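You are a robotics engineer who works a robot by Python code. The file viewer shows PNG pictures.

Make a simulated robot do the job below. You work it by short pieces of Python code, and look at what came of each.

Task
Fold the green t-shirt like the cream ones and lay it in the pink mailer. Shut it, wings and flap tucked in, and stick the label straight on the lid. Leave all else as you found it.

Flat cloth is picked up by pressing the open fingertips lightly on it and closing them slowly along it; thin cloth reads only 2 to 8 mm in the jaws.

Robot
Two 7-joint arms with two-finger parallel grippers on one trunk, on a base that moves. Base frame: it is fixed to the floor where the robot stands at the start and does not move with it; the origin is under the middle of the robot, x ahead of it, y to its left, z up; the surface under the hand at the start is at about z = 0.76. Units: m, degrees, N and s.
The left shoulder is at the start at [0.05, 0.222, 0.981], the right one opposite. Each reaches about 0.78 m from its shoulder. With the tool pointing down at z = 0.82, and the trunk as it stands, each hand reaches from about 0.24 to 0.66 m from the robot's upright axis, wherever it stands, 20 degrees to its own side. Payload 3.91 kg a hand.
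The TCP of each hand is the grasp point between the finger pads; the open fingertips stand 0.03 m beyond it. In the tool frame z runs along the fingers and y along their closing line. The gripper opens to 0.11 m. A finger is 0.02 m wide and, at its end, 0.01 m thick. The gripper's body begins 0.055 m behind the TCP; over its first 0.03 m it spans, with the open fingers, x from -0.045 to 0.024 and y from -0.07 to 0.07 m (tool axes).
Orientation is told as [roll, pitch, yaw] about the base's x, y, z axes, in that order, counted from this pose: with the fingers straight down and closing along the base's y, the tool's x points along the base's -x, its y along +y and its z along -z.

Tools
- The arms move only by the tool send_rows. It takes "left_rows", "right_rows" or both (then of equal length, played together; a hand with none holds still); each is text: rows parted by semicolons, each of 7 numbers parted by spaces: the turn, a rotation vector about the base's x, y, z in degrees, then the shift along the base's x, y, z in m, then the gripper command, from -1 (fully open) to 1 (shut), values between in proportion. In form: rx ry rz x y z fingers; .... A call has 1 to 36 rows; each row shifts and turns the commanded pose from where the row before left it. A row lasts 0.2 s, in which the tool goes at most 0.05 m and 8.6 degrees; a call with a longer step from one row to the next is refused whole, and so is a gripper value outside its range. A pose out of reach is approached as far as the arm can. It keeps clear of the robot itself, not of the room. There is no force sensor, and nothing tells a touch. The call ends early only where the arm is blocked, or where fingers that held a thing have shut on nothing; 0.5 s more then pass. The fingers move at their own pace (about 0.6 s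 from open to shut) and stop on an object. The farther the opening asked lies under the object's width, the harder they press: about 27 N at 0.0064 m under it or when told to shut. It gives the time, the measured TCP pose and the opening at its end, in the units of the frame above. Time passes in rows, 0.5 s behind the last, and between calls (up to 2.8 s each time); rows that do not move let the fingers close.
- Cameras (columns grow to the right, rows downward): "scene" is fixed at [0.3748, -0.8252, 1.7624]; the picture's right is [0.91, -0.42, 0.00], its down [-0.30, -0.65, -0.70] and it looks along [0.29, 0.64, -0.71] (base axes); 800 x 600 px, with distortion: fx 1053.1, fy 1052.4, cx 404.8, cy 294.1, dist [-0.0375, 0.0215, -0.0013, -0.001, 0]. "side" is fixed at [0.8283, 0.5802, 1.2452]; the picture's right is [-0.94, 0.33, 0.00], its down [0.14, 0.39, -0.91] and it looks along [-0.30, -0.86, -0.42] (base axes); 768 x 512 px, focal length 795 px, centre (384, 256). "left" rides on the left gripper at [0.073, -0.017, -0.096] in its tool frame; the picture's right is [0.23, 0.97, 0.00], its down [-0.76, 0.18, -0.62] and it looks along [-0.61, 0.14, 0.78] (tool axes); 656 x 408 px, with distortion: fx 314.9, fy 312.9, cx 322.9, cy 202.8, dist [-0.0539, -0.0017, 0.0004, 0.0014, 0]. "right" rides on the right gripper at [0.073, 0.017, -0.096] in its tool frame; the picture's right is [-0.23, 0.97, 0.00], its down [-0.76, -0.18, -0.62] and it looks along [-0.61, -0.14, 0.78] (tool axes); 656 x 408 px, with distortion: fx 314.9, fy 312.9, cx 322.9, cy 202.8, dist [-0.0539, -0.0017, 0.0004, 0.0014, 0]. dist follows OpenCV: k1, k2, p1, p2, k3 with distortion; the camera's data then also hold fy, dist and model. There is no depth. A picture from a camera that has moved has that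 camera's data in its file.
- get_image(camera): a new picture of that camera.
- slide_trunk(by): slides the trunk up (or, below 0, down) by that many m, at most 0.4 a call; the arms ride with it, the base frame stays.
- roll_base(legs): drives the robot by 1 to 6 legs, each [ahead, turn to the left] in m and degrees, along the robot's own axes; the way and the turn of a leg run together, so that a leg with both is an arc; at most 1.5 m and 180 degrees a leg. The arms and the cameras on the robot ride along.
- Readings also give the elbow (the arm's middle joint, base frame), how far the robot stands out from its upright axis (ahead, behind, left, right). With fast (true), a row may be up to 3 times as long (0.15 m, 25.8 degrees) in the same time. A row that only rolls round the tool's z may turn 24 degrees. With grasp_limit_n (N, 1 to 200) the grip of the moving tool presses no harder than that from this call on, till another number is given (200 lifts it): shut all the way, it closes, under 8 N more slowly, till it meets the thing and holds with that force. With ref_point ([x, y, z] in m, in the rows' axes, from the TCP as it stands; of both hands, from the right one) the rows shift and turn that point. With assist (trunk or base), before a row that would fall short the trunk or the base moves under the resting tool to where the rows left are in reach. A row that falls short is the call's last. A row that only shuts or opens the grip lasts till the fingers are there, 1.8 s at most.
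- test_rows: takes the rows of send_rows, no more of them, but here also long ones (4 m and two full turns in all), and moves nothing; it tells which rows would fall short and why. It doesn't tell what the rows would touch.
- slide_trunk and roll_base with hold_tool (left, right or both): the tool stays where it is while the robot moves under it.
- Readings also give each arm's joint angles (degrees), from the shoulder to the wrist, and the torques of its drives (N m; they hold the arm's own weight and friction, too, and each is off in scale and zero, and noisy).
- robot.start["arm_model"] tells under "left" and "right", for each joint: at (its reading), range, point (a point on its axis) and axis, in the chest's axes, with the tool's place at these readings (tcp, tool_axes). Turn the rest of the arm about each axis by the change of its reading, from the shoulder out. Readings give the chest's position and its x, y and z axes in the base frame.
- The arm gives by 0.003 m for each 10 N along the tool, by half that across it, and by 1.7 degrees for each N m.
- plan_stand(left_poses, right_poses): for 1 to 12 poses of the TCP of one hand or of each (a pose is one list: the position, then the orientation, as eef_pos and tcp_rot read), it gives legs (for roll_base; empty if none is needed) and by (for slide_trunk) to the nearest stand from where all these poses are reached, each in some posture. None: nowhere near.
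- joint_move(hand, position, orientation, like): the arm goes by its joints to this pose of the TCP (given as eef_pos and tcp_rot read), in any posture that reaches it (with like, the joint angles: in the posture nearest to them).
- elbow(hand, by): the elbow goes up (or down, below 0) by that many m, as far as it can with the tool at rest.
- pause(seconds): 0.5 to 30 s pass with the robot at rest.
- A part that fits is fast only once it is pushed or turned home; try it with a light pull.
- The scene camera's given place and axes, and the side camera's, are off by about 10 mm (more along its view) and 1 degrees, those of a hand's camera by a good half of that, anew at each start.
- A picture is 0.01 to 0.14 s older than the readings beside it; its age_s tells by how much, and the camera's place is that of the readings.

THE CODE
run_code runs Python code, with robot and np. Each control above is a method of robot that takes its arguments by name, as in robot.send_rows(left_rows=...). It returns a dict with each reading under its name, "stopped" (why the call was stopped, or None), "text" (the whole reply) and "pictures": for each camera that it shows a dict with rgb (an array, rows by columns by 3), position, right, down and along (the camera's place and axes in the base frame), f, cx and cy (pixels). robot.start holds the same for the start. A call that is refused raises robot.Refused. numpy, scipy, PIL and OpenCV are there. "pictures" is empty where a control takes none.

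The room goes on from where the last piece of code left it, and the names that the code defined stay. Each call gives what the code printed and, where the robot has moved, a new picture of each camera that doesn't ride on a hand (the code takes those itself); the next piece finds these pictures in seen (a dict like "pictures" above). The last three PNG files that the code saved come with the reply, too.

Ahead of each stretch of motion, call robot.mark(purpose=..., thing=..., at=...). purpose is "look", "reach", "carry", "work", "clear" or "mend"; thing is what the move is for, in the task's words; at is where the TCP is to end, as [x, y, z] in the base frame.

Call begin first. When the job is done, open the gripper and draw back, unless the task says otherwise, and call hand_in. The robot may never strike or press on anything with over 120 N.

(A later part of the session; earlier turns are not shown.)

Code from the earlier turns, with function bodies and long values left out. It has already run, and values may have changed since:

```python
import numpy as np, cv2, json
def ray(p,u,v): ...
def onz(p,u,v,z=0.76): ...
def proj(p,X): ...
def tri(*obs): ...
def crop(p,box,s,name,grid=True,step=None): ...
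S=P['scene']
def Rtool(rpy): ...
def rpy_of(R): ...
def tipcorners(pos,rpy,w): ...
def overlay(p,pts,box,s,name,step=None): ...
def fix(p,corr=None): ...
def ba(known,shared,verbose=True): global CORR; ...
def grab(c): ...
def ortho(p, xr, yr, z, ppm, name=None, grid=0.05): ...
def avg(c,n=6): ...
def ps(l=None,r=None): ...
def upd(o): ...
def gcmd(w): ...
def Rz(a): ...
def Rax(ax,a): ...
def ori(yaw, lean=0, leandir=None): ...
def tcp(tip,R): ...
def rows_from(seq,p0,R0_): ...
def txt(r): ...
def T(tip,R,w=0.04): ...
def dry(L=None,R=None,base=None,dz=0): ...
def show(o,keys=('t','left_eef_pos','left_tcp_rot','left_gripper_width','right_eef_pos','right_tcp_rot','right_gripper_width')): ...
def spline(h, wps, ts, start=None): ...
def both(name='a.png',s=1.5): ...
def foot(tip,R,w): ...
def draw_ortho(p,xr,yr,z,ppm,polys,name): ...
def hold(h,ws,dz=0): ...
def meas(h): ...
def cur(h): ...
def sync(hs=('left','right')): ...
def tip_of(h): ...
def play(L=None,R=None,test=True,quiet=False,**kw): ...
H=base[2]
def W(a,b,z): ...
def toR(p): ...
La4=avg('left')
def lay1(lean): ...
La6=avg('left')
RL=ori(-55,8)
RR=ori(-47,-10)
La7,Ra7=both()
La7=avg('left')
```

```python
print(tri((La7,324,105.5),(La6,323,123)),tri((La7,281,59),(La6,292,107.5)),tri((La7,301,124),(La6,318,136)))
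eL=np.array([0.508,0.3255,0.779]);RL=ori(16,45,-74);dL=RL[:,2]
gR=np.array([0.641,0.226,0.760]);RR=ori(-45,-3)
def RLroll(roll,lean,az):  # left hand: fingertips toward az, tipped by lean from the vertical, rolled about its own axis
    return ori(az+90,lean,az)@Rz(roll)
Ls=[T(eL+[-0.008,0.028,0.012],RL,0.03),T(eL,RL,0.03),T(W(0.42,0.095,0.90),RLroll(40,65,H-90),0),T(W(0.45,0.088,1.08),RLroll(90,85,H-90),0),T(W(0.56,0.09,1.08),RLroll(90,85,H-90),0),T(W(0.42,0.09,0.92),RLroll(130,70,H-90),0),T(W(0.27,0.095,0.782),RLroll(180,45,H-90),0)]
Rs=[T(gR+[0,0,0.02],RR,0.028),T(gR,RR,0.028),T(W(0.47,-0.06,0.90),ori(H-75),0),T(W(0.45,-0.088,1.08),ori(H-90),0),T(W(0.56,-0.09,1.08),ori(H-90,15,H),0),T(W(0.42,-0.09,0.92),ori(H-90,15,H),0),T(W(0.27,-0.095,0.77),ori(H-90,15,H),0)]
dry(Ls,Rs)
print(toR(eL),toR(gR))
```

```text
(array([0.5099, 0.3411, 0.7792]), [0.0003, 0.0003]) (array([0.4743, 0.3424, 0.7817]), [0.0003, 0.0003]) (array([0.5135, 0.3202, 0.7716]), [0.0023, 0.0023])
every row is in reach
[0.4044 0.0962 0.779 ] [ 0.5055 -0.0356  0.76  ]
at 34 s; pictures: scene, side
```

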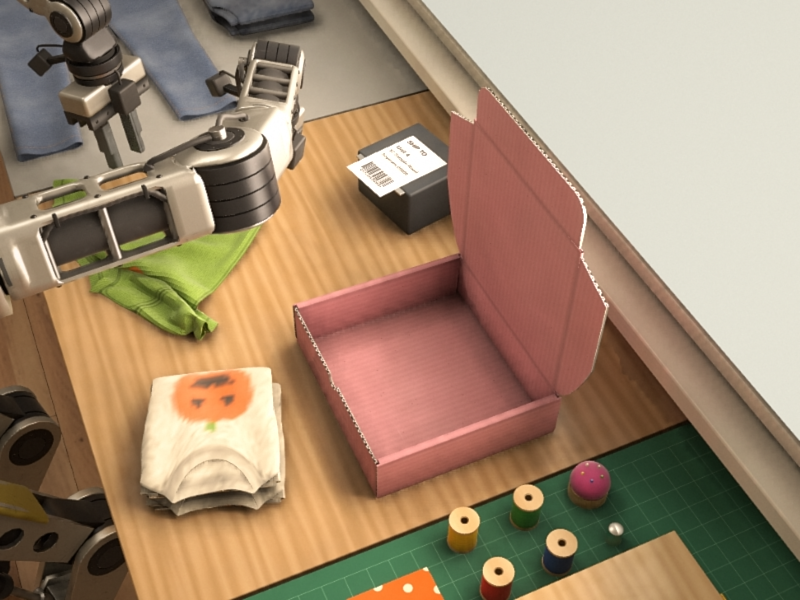

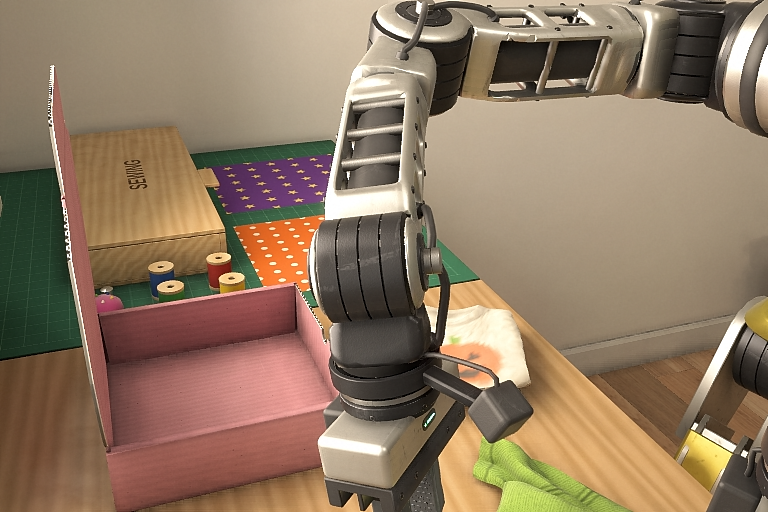

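```python
eL=np.array([0.502,0.3225,0.779]);RL=ori(5,45,-85)
gR=np.array([0.641,0.226,0.7605])
L=spline('left',[T(eL+[-0.003,0.04,0.025],ori(0,40,-85),0.03),T(eL+[-0.002,0.024,0.001],RL,0.03),T(eL,RL,0.03)],[9,12,16])
R=spline('right',[T(gR+[0,0,0.015],RR,0.028),T(gR,RR,0.028)],[10,16])
o=play(L,R)
La8,Ra8=both()
```

```text
Traceback (most recent call last):
  File "code32", line 6, in <module>
    o=play(L,R)
  File "code20", line 15, in play
    if not kw.get('fast') and (ms>0.05 or mr>8.6): raise ValueError(f'{h} step {ms:.3f} {mr:.1f}')
                                                   ^^^^^^^^^^^^^^^^^^^^^^^^^^^^^^^^^^^^^^^^^^^^^^^
ValueError: left step 0.012 9.3
at 34 s; pictures: none, as the robot has not moved
```

```python
def build(L,R,ts,tsR=None,starts=(None,None)):
    tsR=tsR or ts
    for k in np.arange(1,3,0.04):
        out=[];ok=True
        for h,w,t,s0 in(('left',L,ts,starts[0]),('right',R,tsR,starts[1])):
            if not w: out.append(None);continue
            tt=[int(round(x*k)) for x in t];s=spline(h,w,tt,s0);r=rows_from(s,*(s0 or cur(h)))
            ok&=np.linalg.norm(r[:,3:6],axis=1).max()<0.0495 and np.linalg.norm(r[:,:3],axis=1).max()<8.5
            out.append(s)
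        if ok: return out
def move(L=None,R=None,ts=None,tsR=None,**kw):
    a,b=build(L,R,ts,tsR);n=max(len(s) for s in(a,b) if s)
    if n<=36: return play(a,b,**kw)
    pad=lambda s:s and list(s)+[s[-1]]*(n-len(s))
    a,b=pad(a),pad(b);m=n//2
    o=play(a and a[:m],b and b[:m],**kw)
    if o['stopped']: return o
    return play(a and a[m:],b and b[m:],**kw)
o=move([T(eL+[-0.003,0.04,0.025],ori(0,40,-85),0.03),T(eL+[-0.002,0.024,0.001],RL,0.03),T(eL,RL,0.03)],[T(gR+[0,0,0.015],RR,0.028),T(gR,RR,0.028)],[9,12,15],[10,15])
La8,Ra8=both()
```

```text
left tip [0.5012 0.3227 0.7805] err mm [-0.9  0.3  1.4] deg [-0.3  0.2  0.2] w 0.0298 q [83.7, 49.5, -113.8, 98.6, 133.4, -42.1, 7.6]
right tip [0.6412 0.2262 0.7627] err mm [0.1 0.1 2.2] deg [ 0.2 -0.2 -0. ] w 0.0277 q [89.4, 10.4, -114.1, 68.4, -78.4, 65.7, -64.1]
t 37.8 stopped None chest z 1.1017
at 38 s; pictures: scene, side, a.png
```

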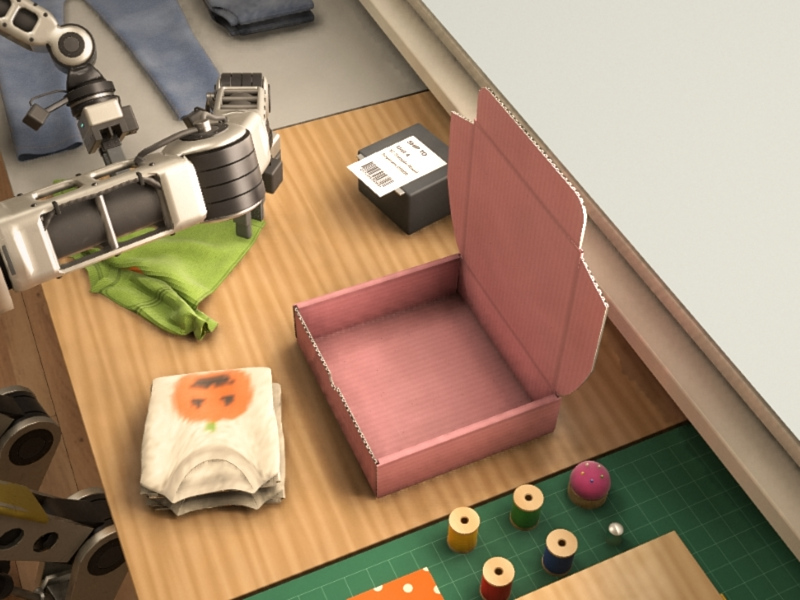

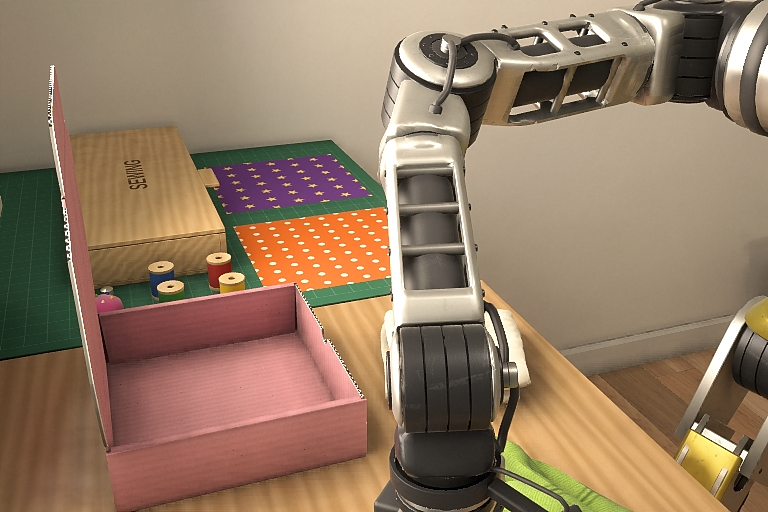

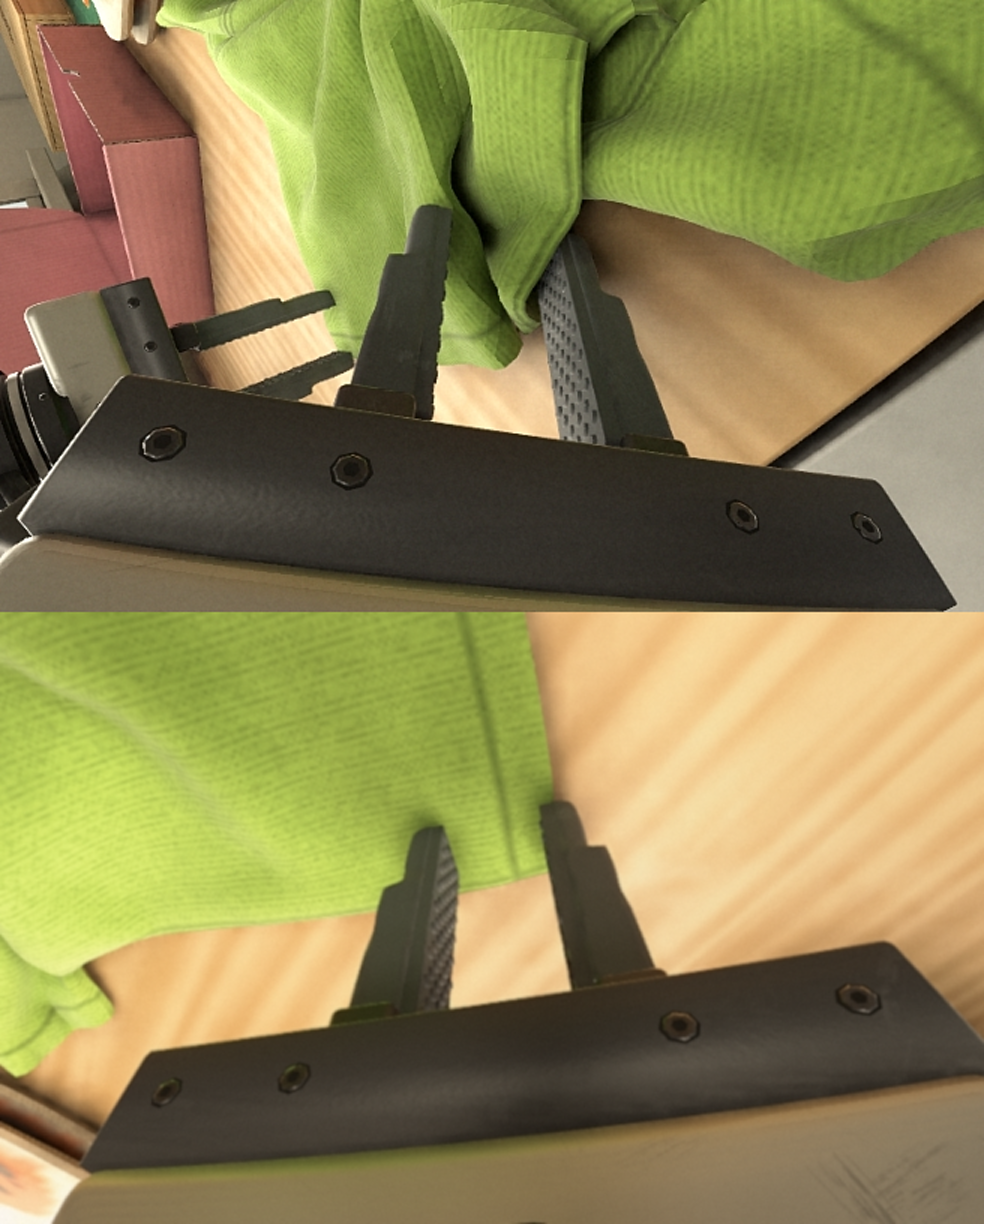

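```python
La8=avg('left');crop(La8,(250,90,430,280),6,'a.png')
```

```text
at 38 s; pictures: a.png
```

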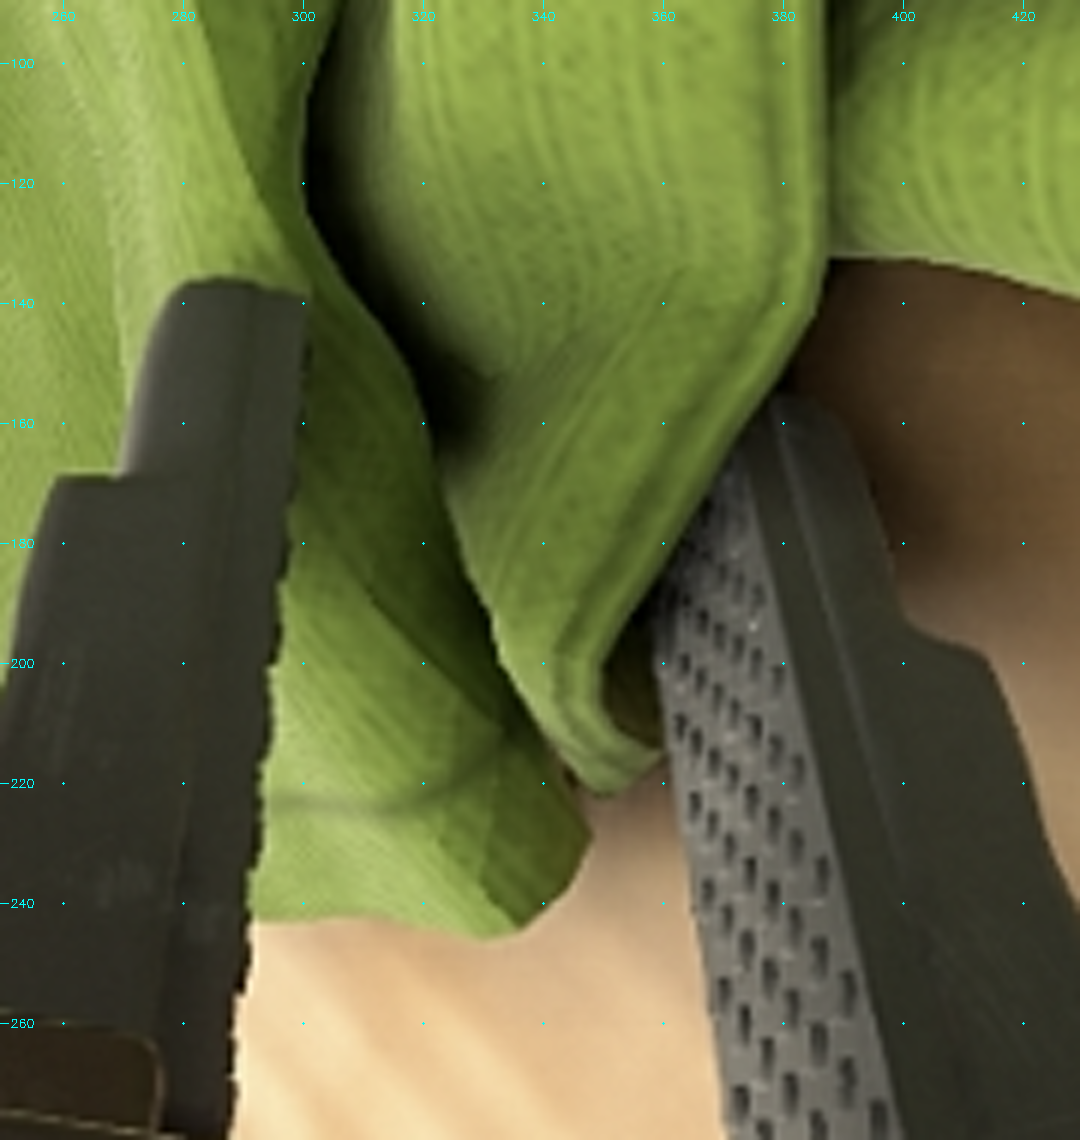

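```python
def hold(h,ws,d=(0,0,0)):
    p,R=cur(h);n=len(ws);return [(p+np.array(d)*(i+1)/n,R,w) for i,w in enumerate(ws)]
o=play(hold('left',[0.026,0.022,0.018,0.014,0,0,0],RL[:,2]*0.003+[0,0,0.0005]),hold('right',[0.024,0.020,0.016,0.012,0,0,0],(0,0,-0.001)),test=False)
La8,Ra8=both()
```

```text
left tip [0.5014 0.321  0.7786] err mm [-0.8  0.7  1.1] deg [-0.3 -0.   0.2] w 0.0029 q [83.3, 49.2, -113.7, 98.5, 133.2, -41.6, 7.6]
right tip [0.6415 0.2264 0.7627] err mm [0.4 0.3 3.2] deg [ 0.1 -0.3 -0. ] w 0.0044 q [89.4, 10.4, -114.1, 68.3, -78.4, 65.8, -64.1]
t 45.1 stopped None chest z 1.1017
at 45 s; pictures: scene, side, a.png
```

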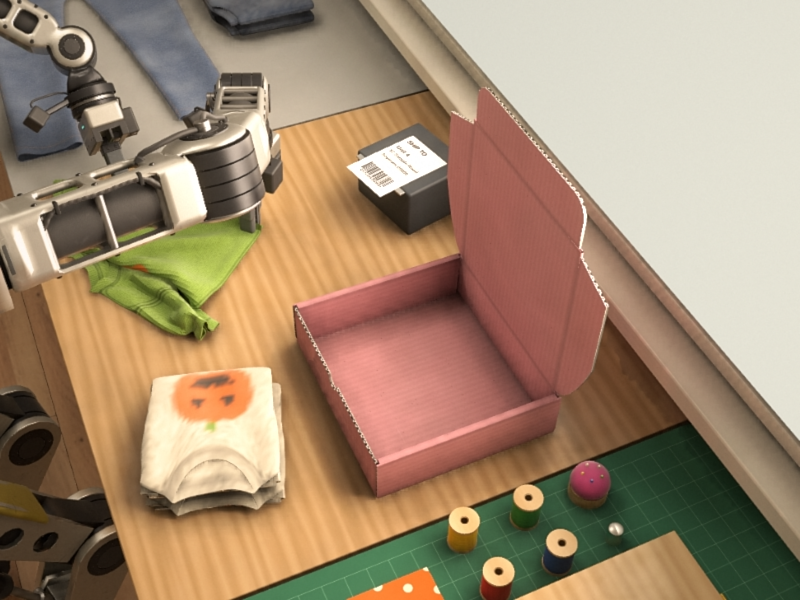

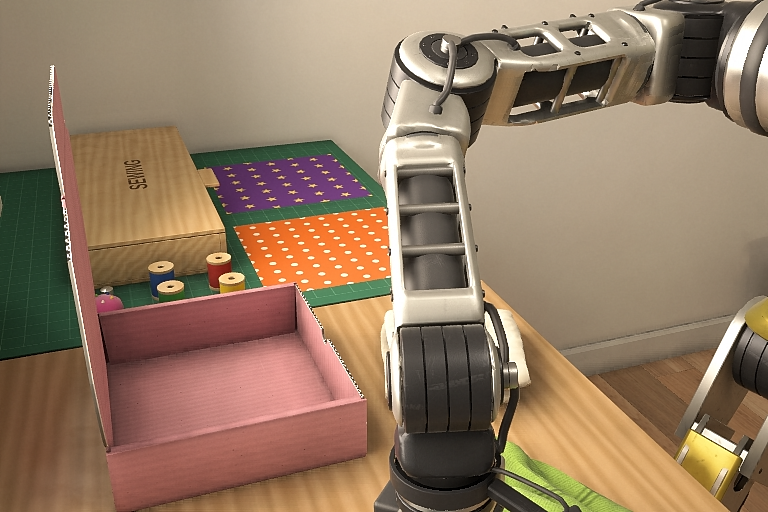

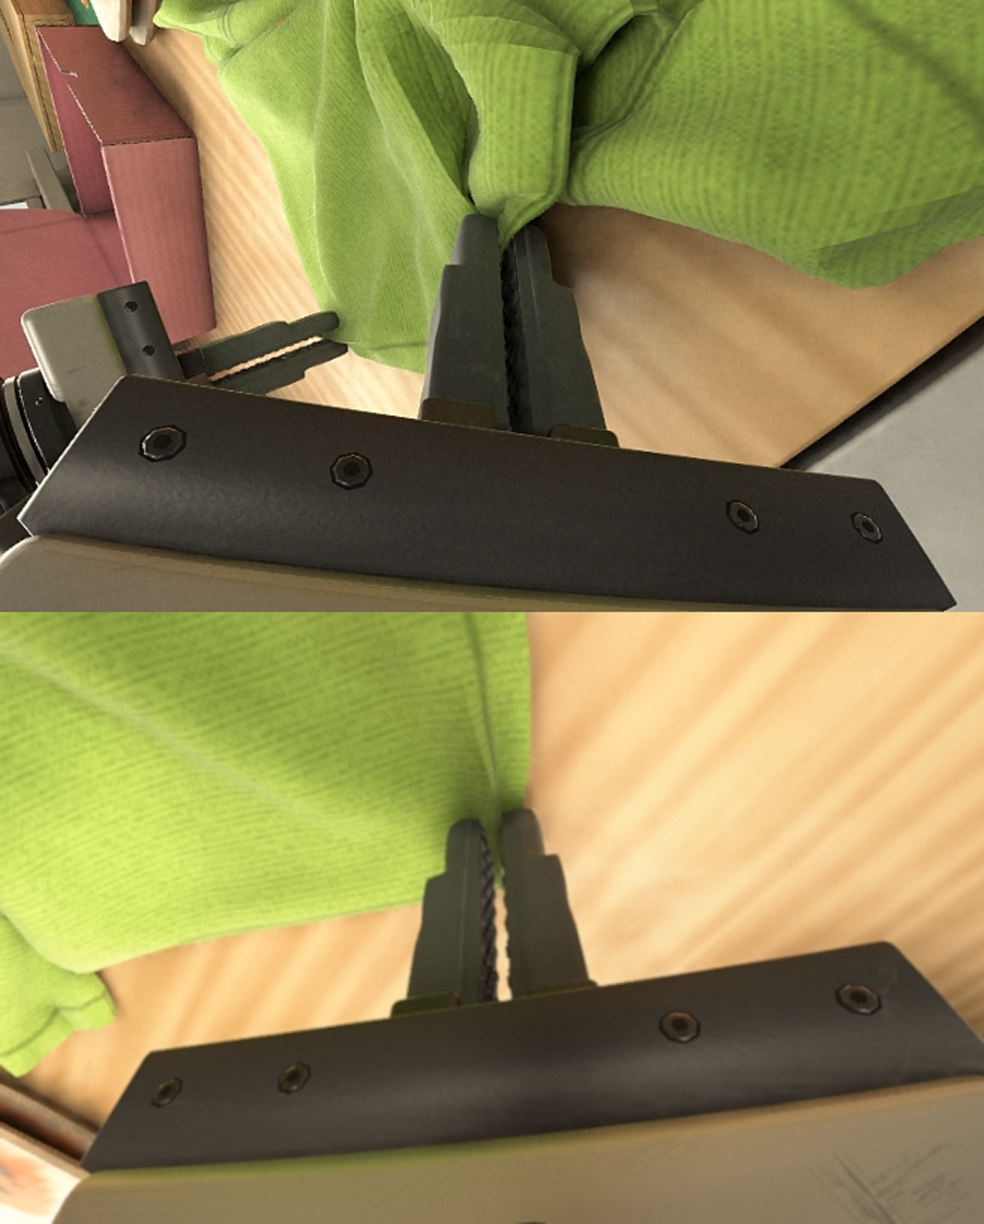

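```python
robot.mark(purpose='work',thing='green t-shirt (turn face down)',at=W(0.47,0.12,1.10).tolist())
o=move([T(W(0.41,0.098,0.88),RLroll(35,62,H-95),0),T(W(0.47,0.09,1.10),RLroll(90,85,H-90),0)],
       [T(W(0.47,-0.065,0.88),ori(H-73),0),T(W(0.47,-0.09,1.10),ori(H-90),0)],[6,15])
La9,Ra9=both()
```

```text
left tip [0.572  0.3386 1.1014] err mm [-0.3  0.6  1.4] deg [-0.1  0.6 -0.3] w 0.0027 q [63.2, 50.7, -48.0, 93.5, 145.3, -61.5, -62.4]
right tip [0.6215 0.165  1.1017] err mm [ 0.1 -0.1  1.7] deg [ 0.4 -0.1 -0. ] w 0.0044 q [125.8, 20.1, -103.2, 74.2, -57.7, 98.7, -37.2]
t 48.5 stopped None chest z 1.1017
at 49 s; pictures: scene, side, a.png
```

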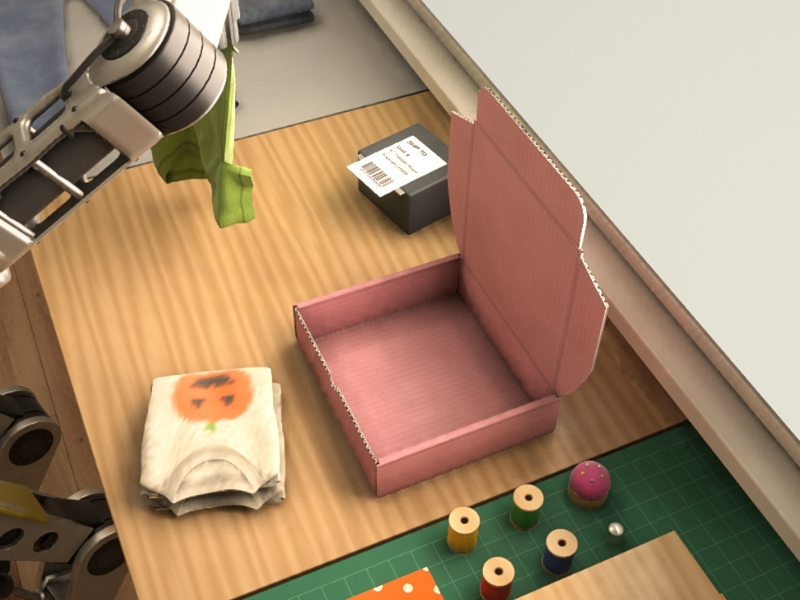

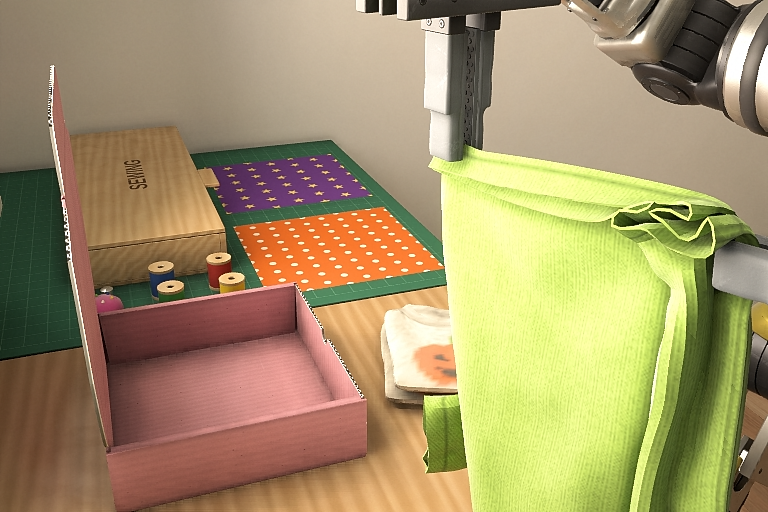

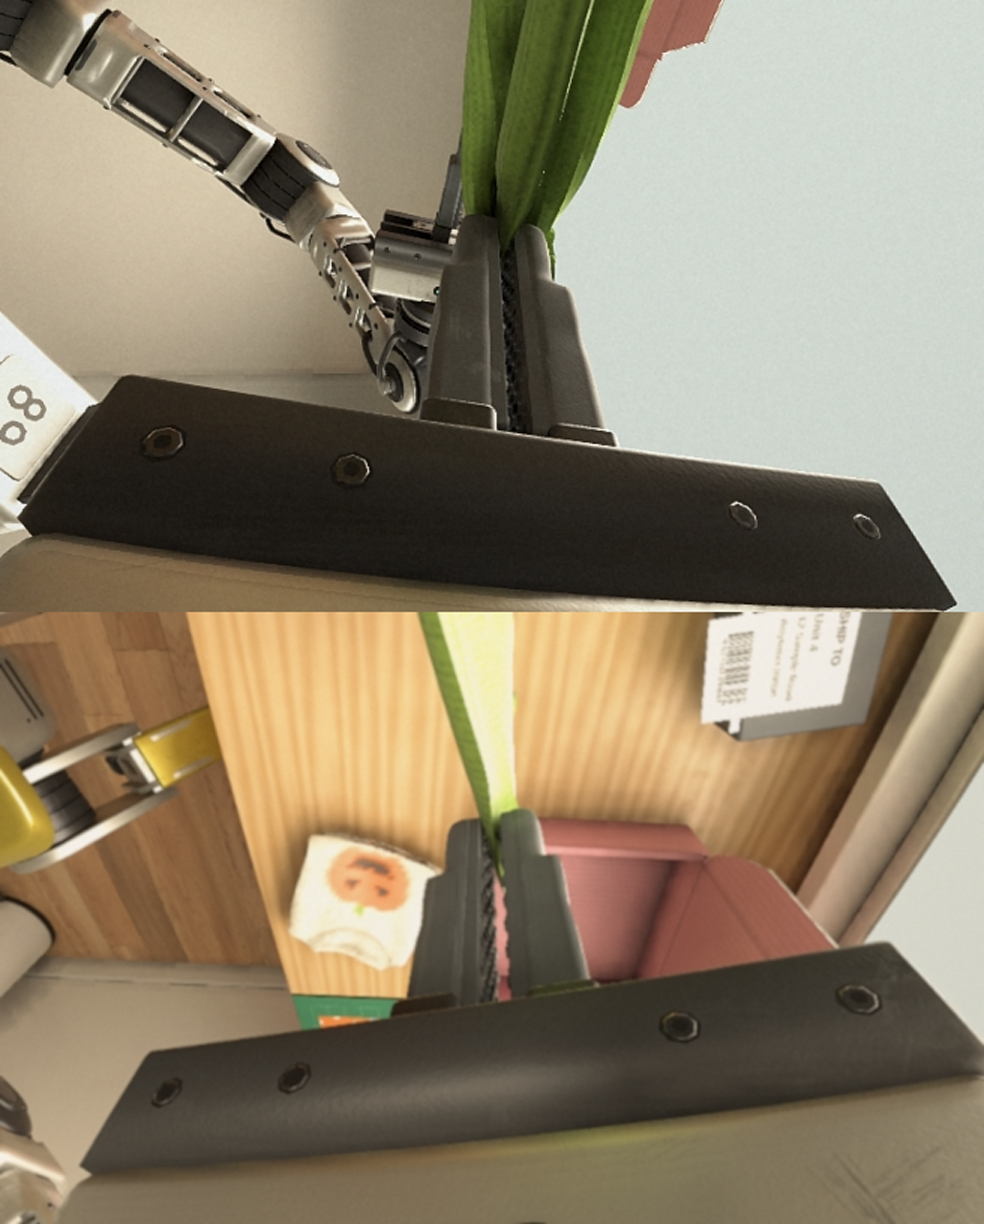

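```python
D9=avg('side');S9=avg('scene');La9=avg('left')
crop(D9,(570,150,768,340),6,'a.png');crop(S9,(130,20,290,240),5,'b.png');crop(La9,(280,0,450,200),5,'c.png')
print(proj(D9,[tip_of('left'),tip_of('right')]))
```

```text
[[733.7406 257.8011]
 [460.1103 154.1662]]
at 51 s; pictures: a.png, b.png, c.png
```

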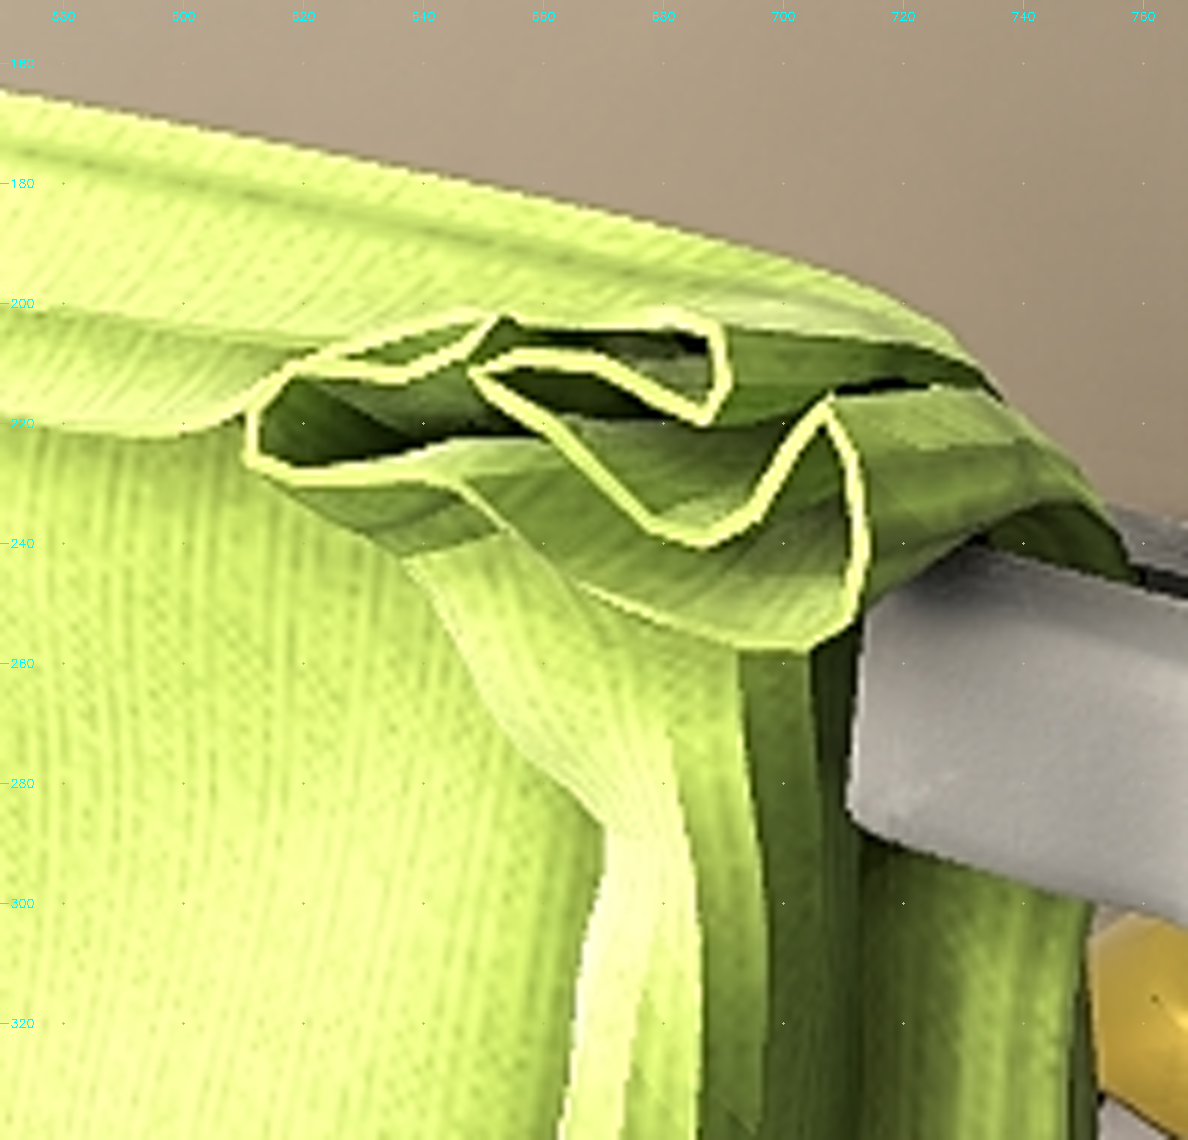

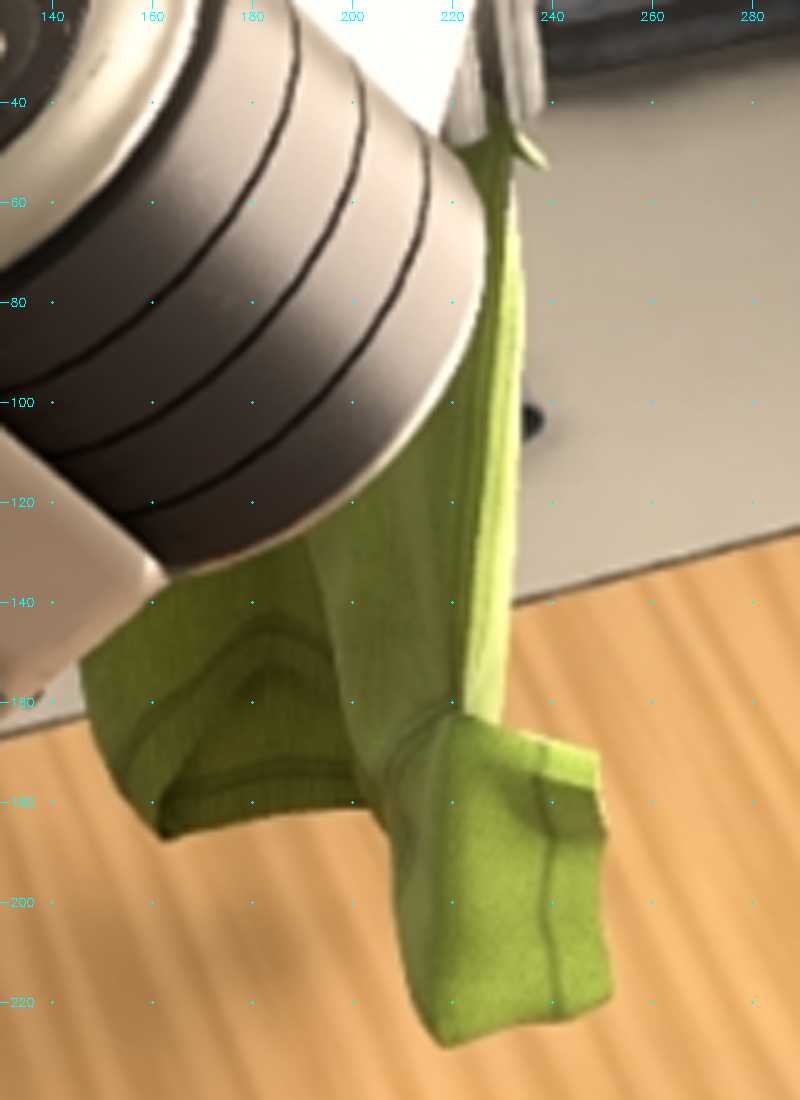

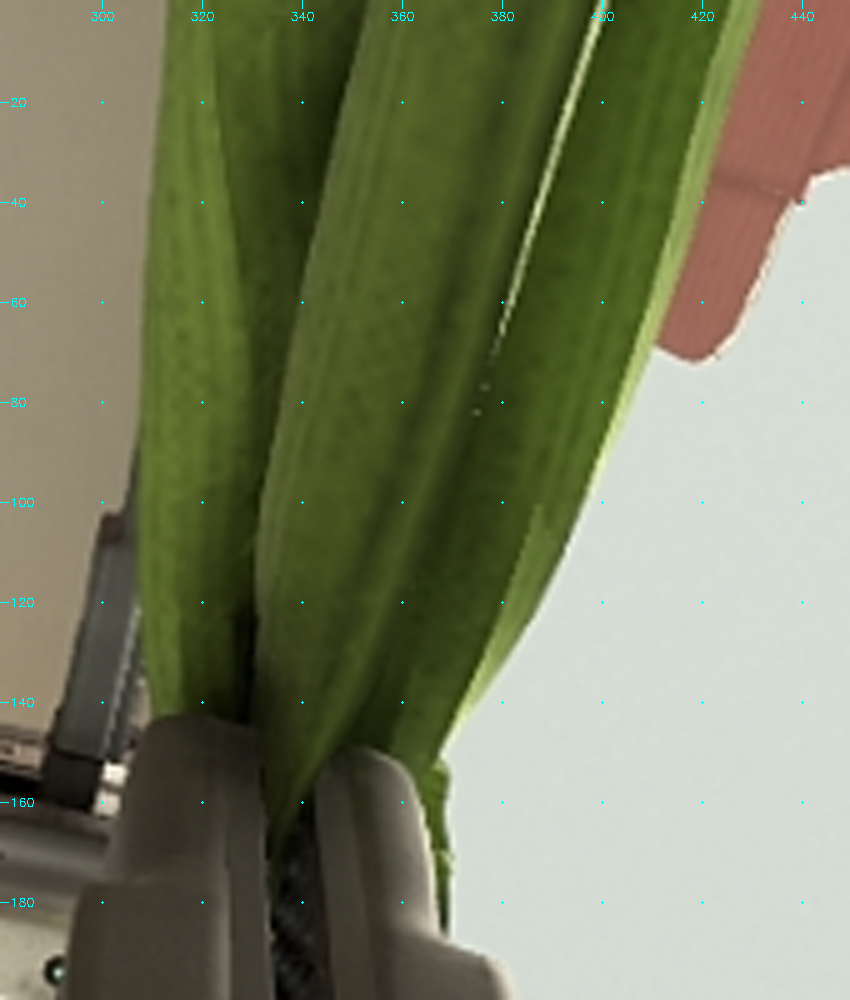

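```python
o=move([T(W(0.47,0.112,1.10),RLroll(90,85,H-90),0)],None,[6],grasp_limit_n=7)
D9=grab('side');La9=grab('left');crop(D9,(420,120,768,400),3.5,'a.png');crop(La9,(260,0,470,200),4,'b.png')
print(o['right_gripper_width'],tip_of('right'))
```

```text
left tip [0.5665 0.3598 1.1014] err mm [0.1 0.6 1.3] deg [-0.3  0.4 -0.2] w 0.0027 q [60.1, 51.4, -42.9, 92.0, 144.4, -65.6, -62.3]
t 52.7 stopped None chest z 1.1021
0.0044 [0.6217 0.1647 1.1013]
at 53 s; pictures: scene, side, a.png, b.png
```

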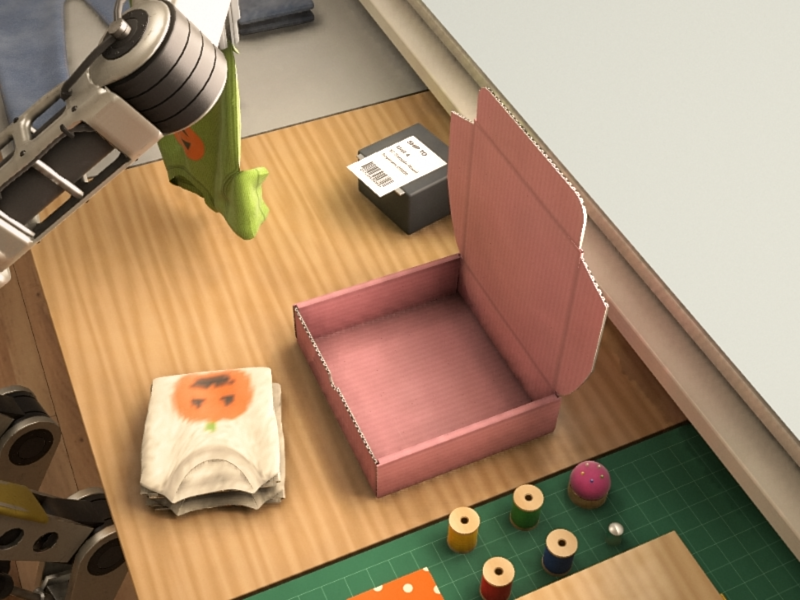

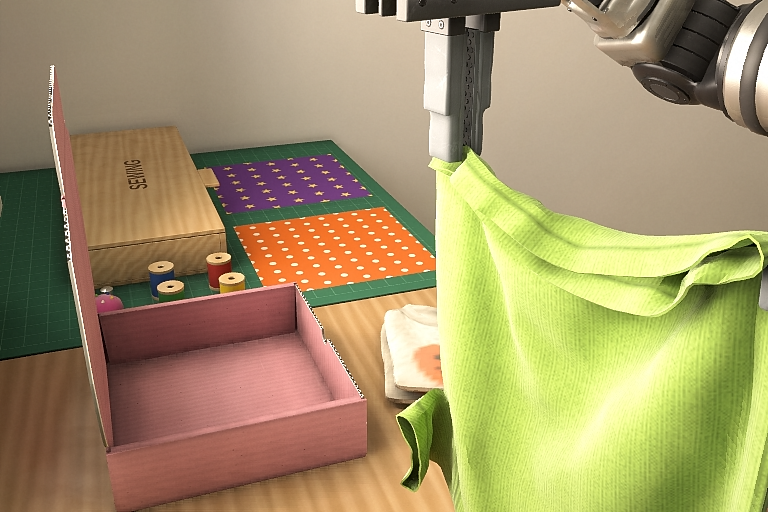

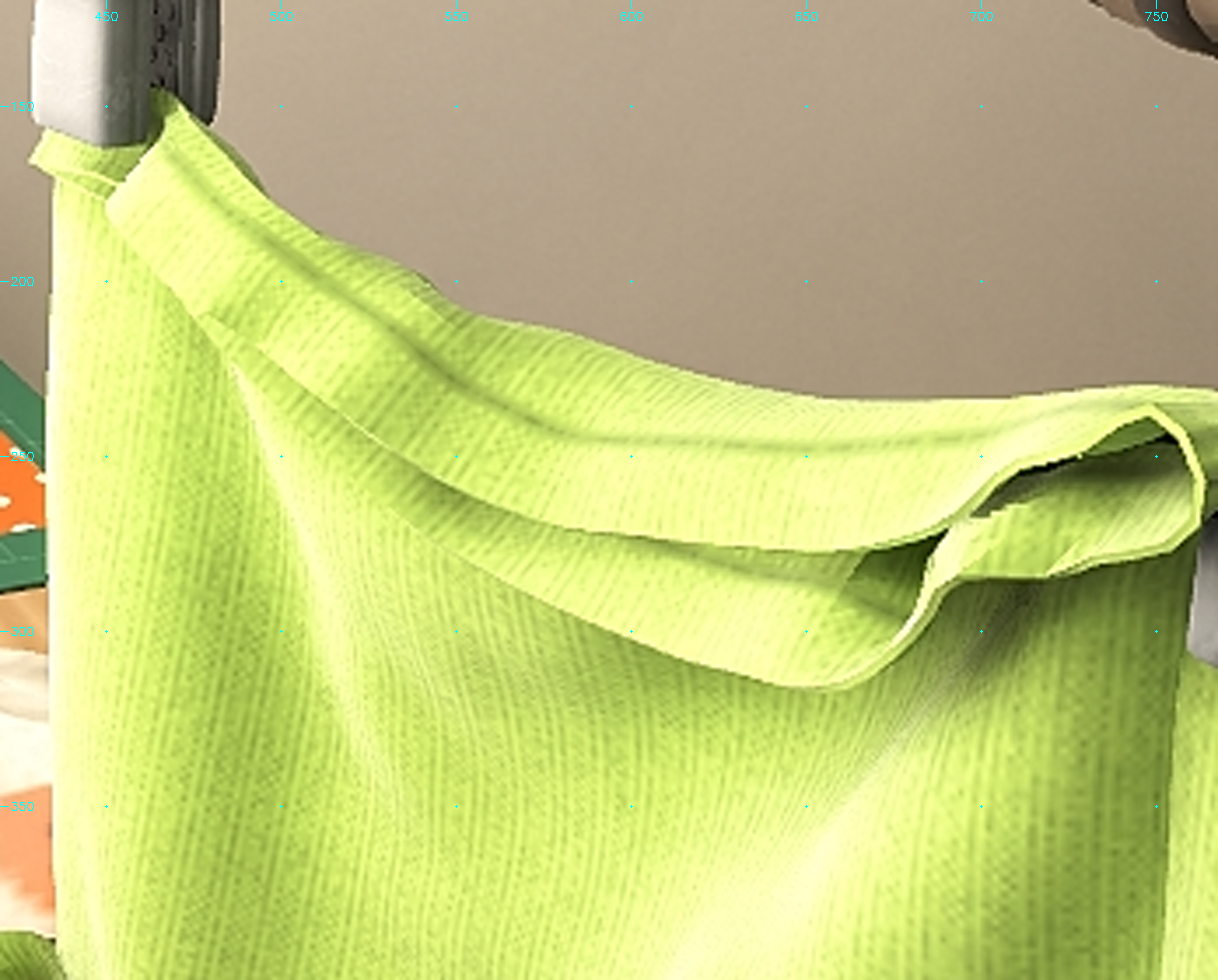

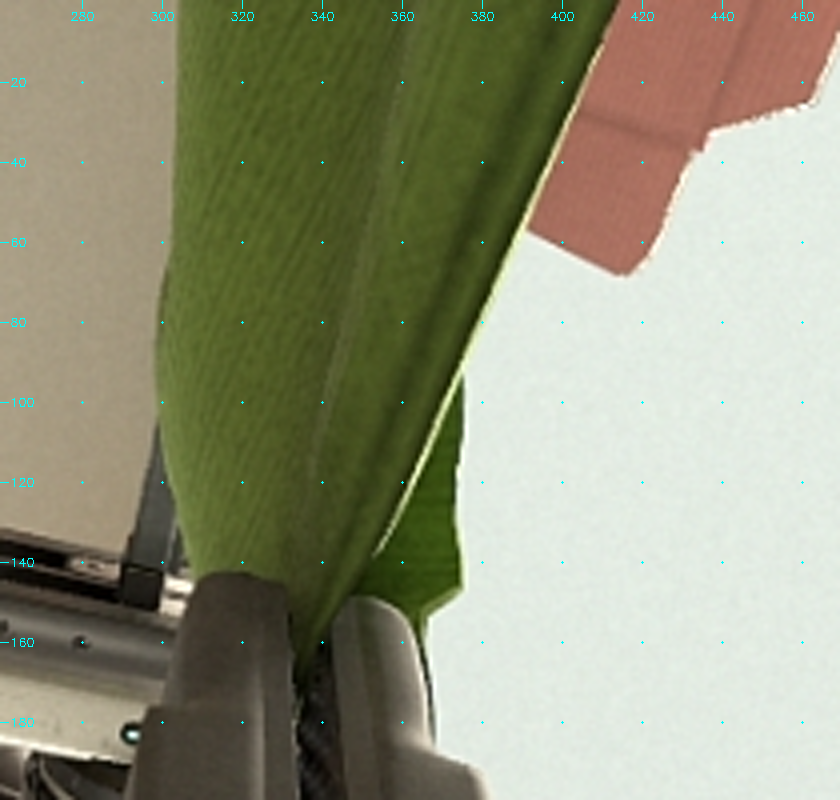

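```python
S9=avg('scene');Ra9b=avg('right');crop(S9,(140,110,290,250),6,'a.png');crop(Ra9,(440,0,620,110),6,'b.png',step=10);crop(La4,(370,160,490,270),8,'c.png',step=10)
S0=fix(S)
print('label near-right',tri((S0,379.7,196.5),(Ra9,468,74),(La4,386,239)))
print('sleeve',tri((S9,268,170),(D9,398,415)),tri((S9,269,212),(D9,414,491)))
for uv in[(170,183),(207,205),(247,239)]:
    o_,r=ray(S9,*uv);o2=toR(o_);r2=Rz(-H)@r;print(uv,[o2+r2*(a-o2[0])/r2[0] for a in(0.44,0.46,0.48)])
```

```text
label near-right (array([0.8019, 0.1375, 0.8351]), [0.0041, 0.0057, 0.0094])
sleeve (array([0.655 , 0.1554, 0.9126]), [0.0001, 0.0001]) (array([0.6468, 0.1574, 0.8436]), [0.0045, 0.0045])
(170, 183) [array([0.44  , 0.0489, 0.8195]), array([0.46  , 0.0919, 0.7797]), array([0.48  , 0.135 , 0.7399])]
(207, 205) [array([ 0.44  , -0.0482,  0.8472]), array([ 0.46  , -0.0092,  0.8086]), array([0.48  , 0.0297, 0.77  ])]
(247, 239) [array([ 0.44  , -0.1397,  0.8546]), array([ 0.46  , -0.1046,  0.8163]), array([ 0.48  , -0.0695,  0.778 ])]
at 56 s; pictures: a.png, b.png, c.png
```

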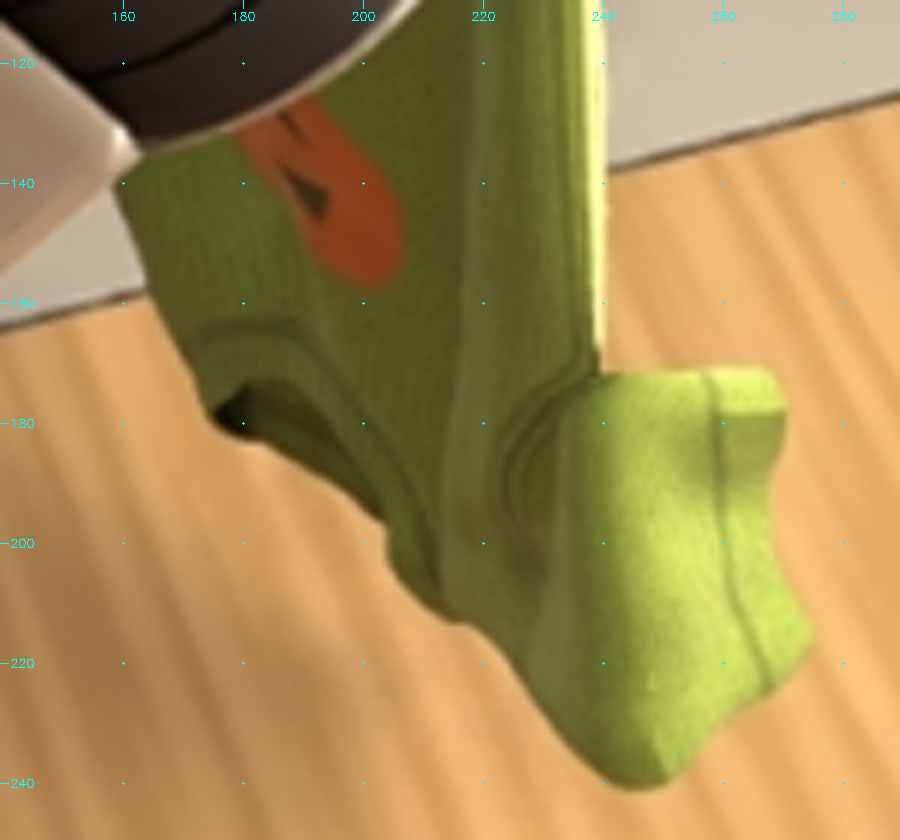

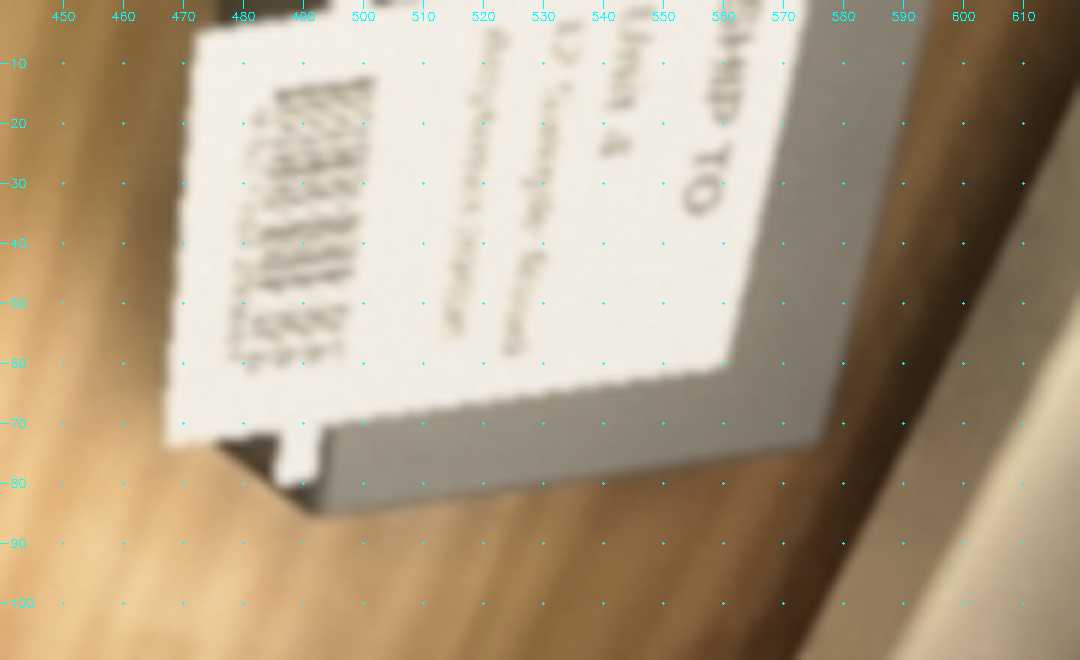

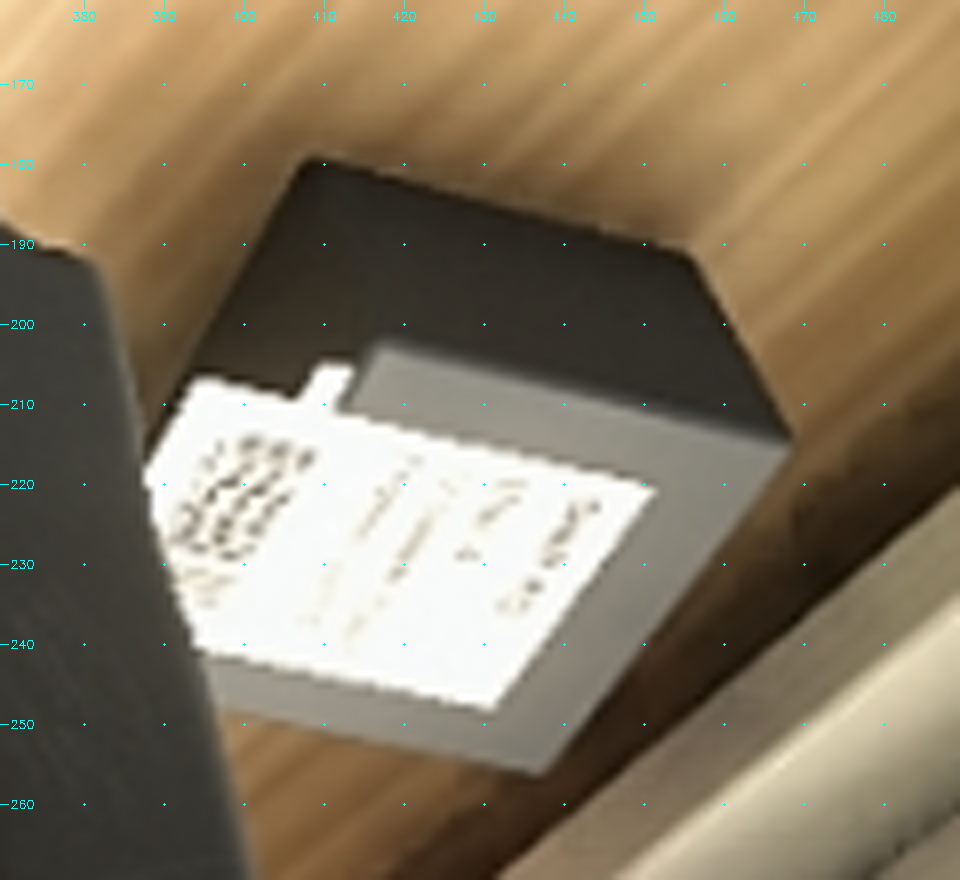

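```python
AX=10
def A(s,v,z,o=(0.425,0.212),ax=None): return Rz(AX if ax is None else ax)@np.array([s,v,z])+[o[0],o[1],0]
hw=0.1065
L=[T(A(0.275,hw,1.085),RLroll(90,85,AX-90),0),T(A(0.25,hw,1.02),RLroll(98,82,AX-90),0),T(A(0.12,hw,0.885),RLroll(135,66,AX-90),0),T(A(0.025,hw,0.80),RLroll(168,50,AX-90),0),T(A(-0.015,hw,0.777),RLroll(180,45,AX-90),0)]
R=[T(A(0.275,-hw,1.085),ori(AX-90),0),T(A(0.25,-hw,1.02),ori(AX-90,3,AX),0),T(A(0.12,-hw,0.885),ori(AX-90,15,AX),0),T(A(0.025,-hw,0.798),ori(AX-90,20,AX),0),T(A(-0.015,-hw,0.772),ori(AX-90,20,AX),0)]
robot.mark(purpose='work',thing='green t-shirt (lay face down)',at=L[-1][0].tolist())
o=move(L,R,[7,10,17,22,26],grasp_limit_n=200)
La10,Ra10=both()
```

```text
left tip [0.3919 0.3144 0.7777] err mm [0.2 0.  0.8] deg [ 0.2  0.2 -0. ] w 0.0024 q [24.6, 65.2, -52.8, 124.3, 93.7, -53.6, -147.7]
right tip [0.4285 0.1049 0.7729] err mm [-0.1  0.4  0.9] deg [0.1 0.1 0.1] w 0.0043 q [96.8, 16.7, -129.9, 141.6, -131.8, 76.8, 50.3]
t 61.6 stopped None chest z 1.1012
at 62 s; pictures: scene, side, a.png
```

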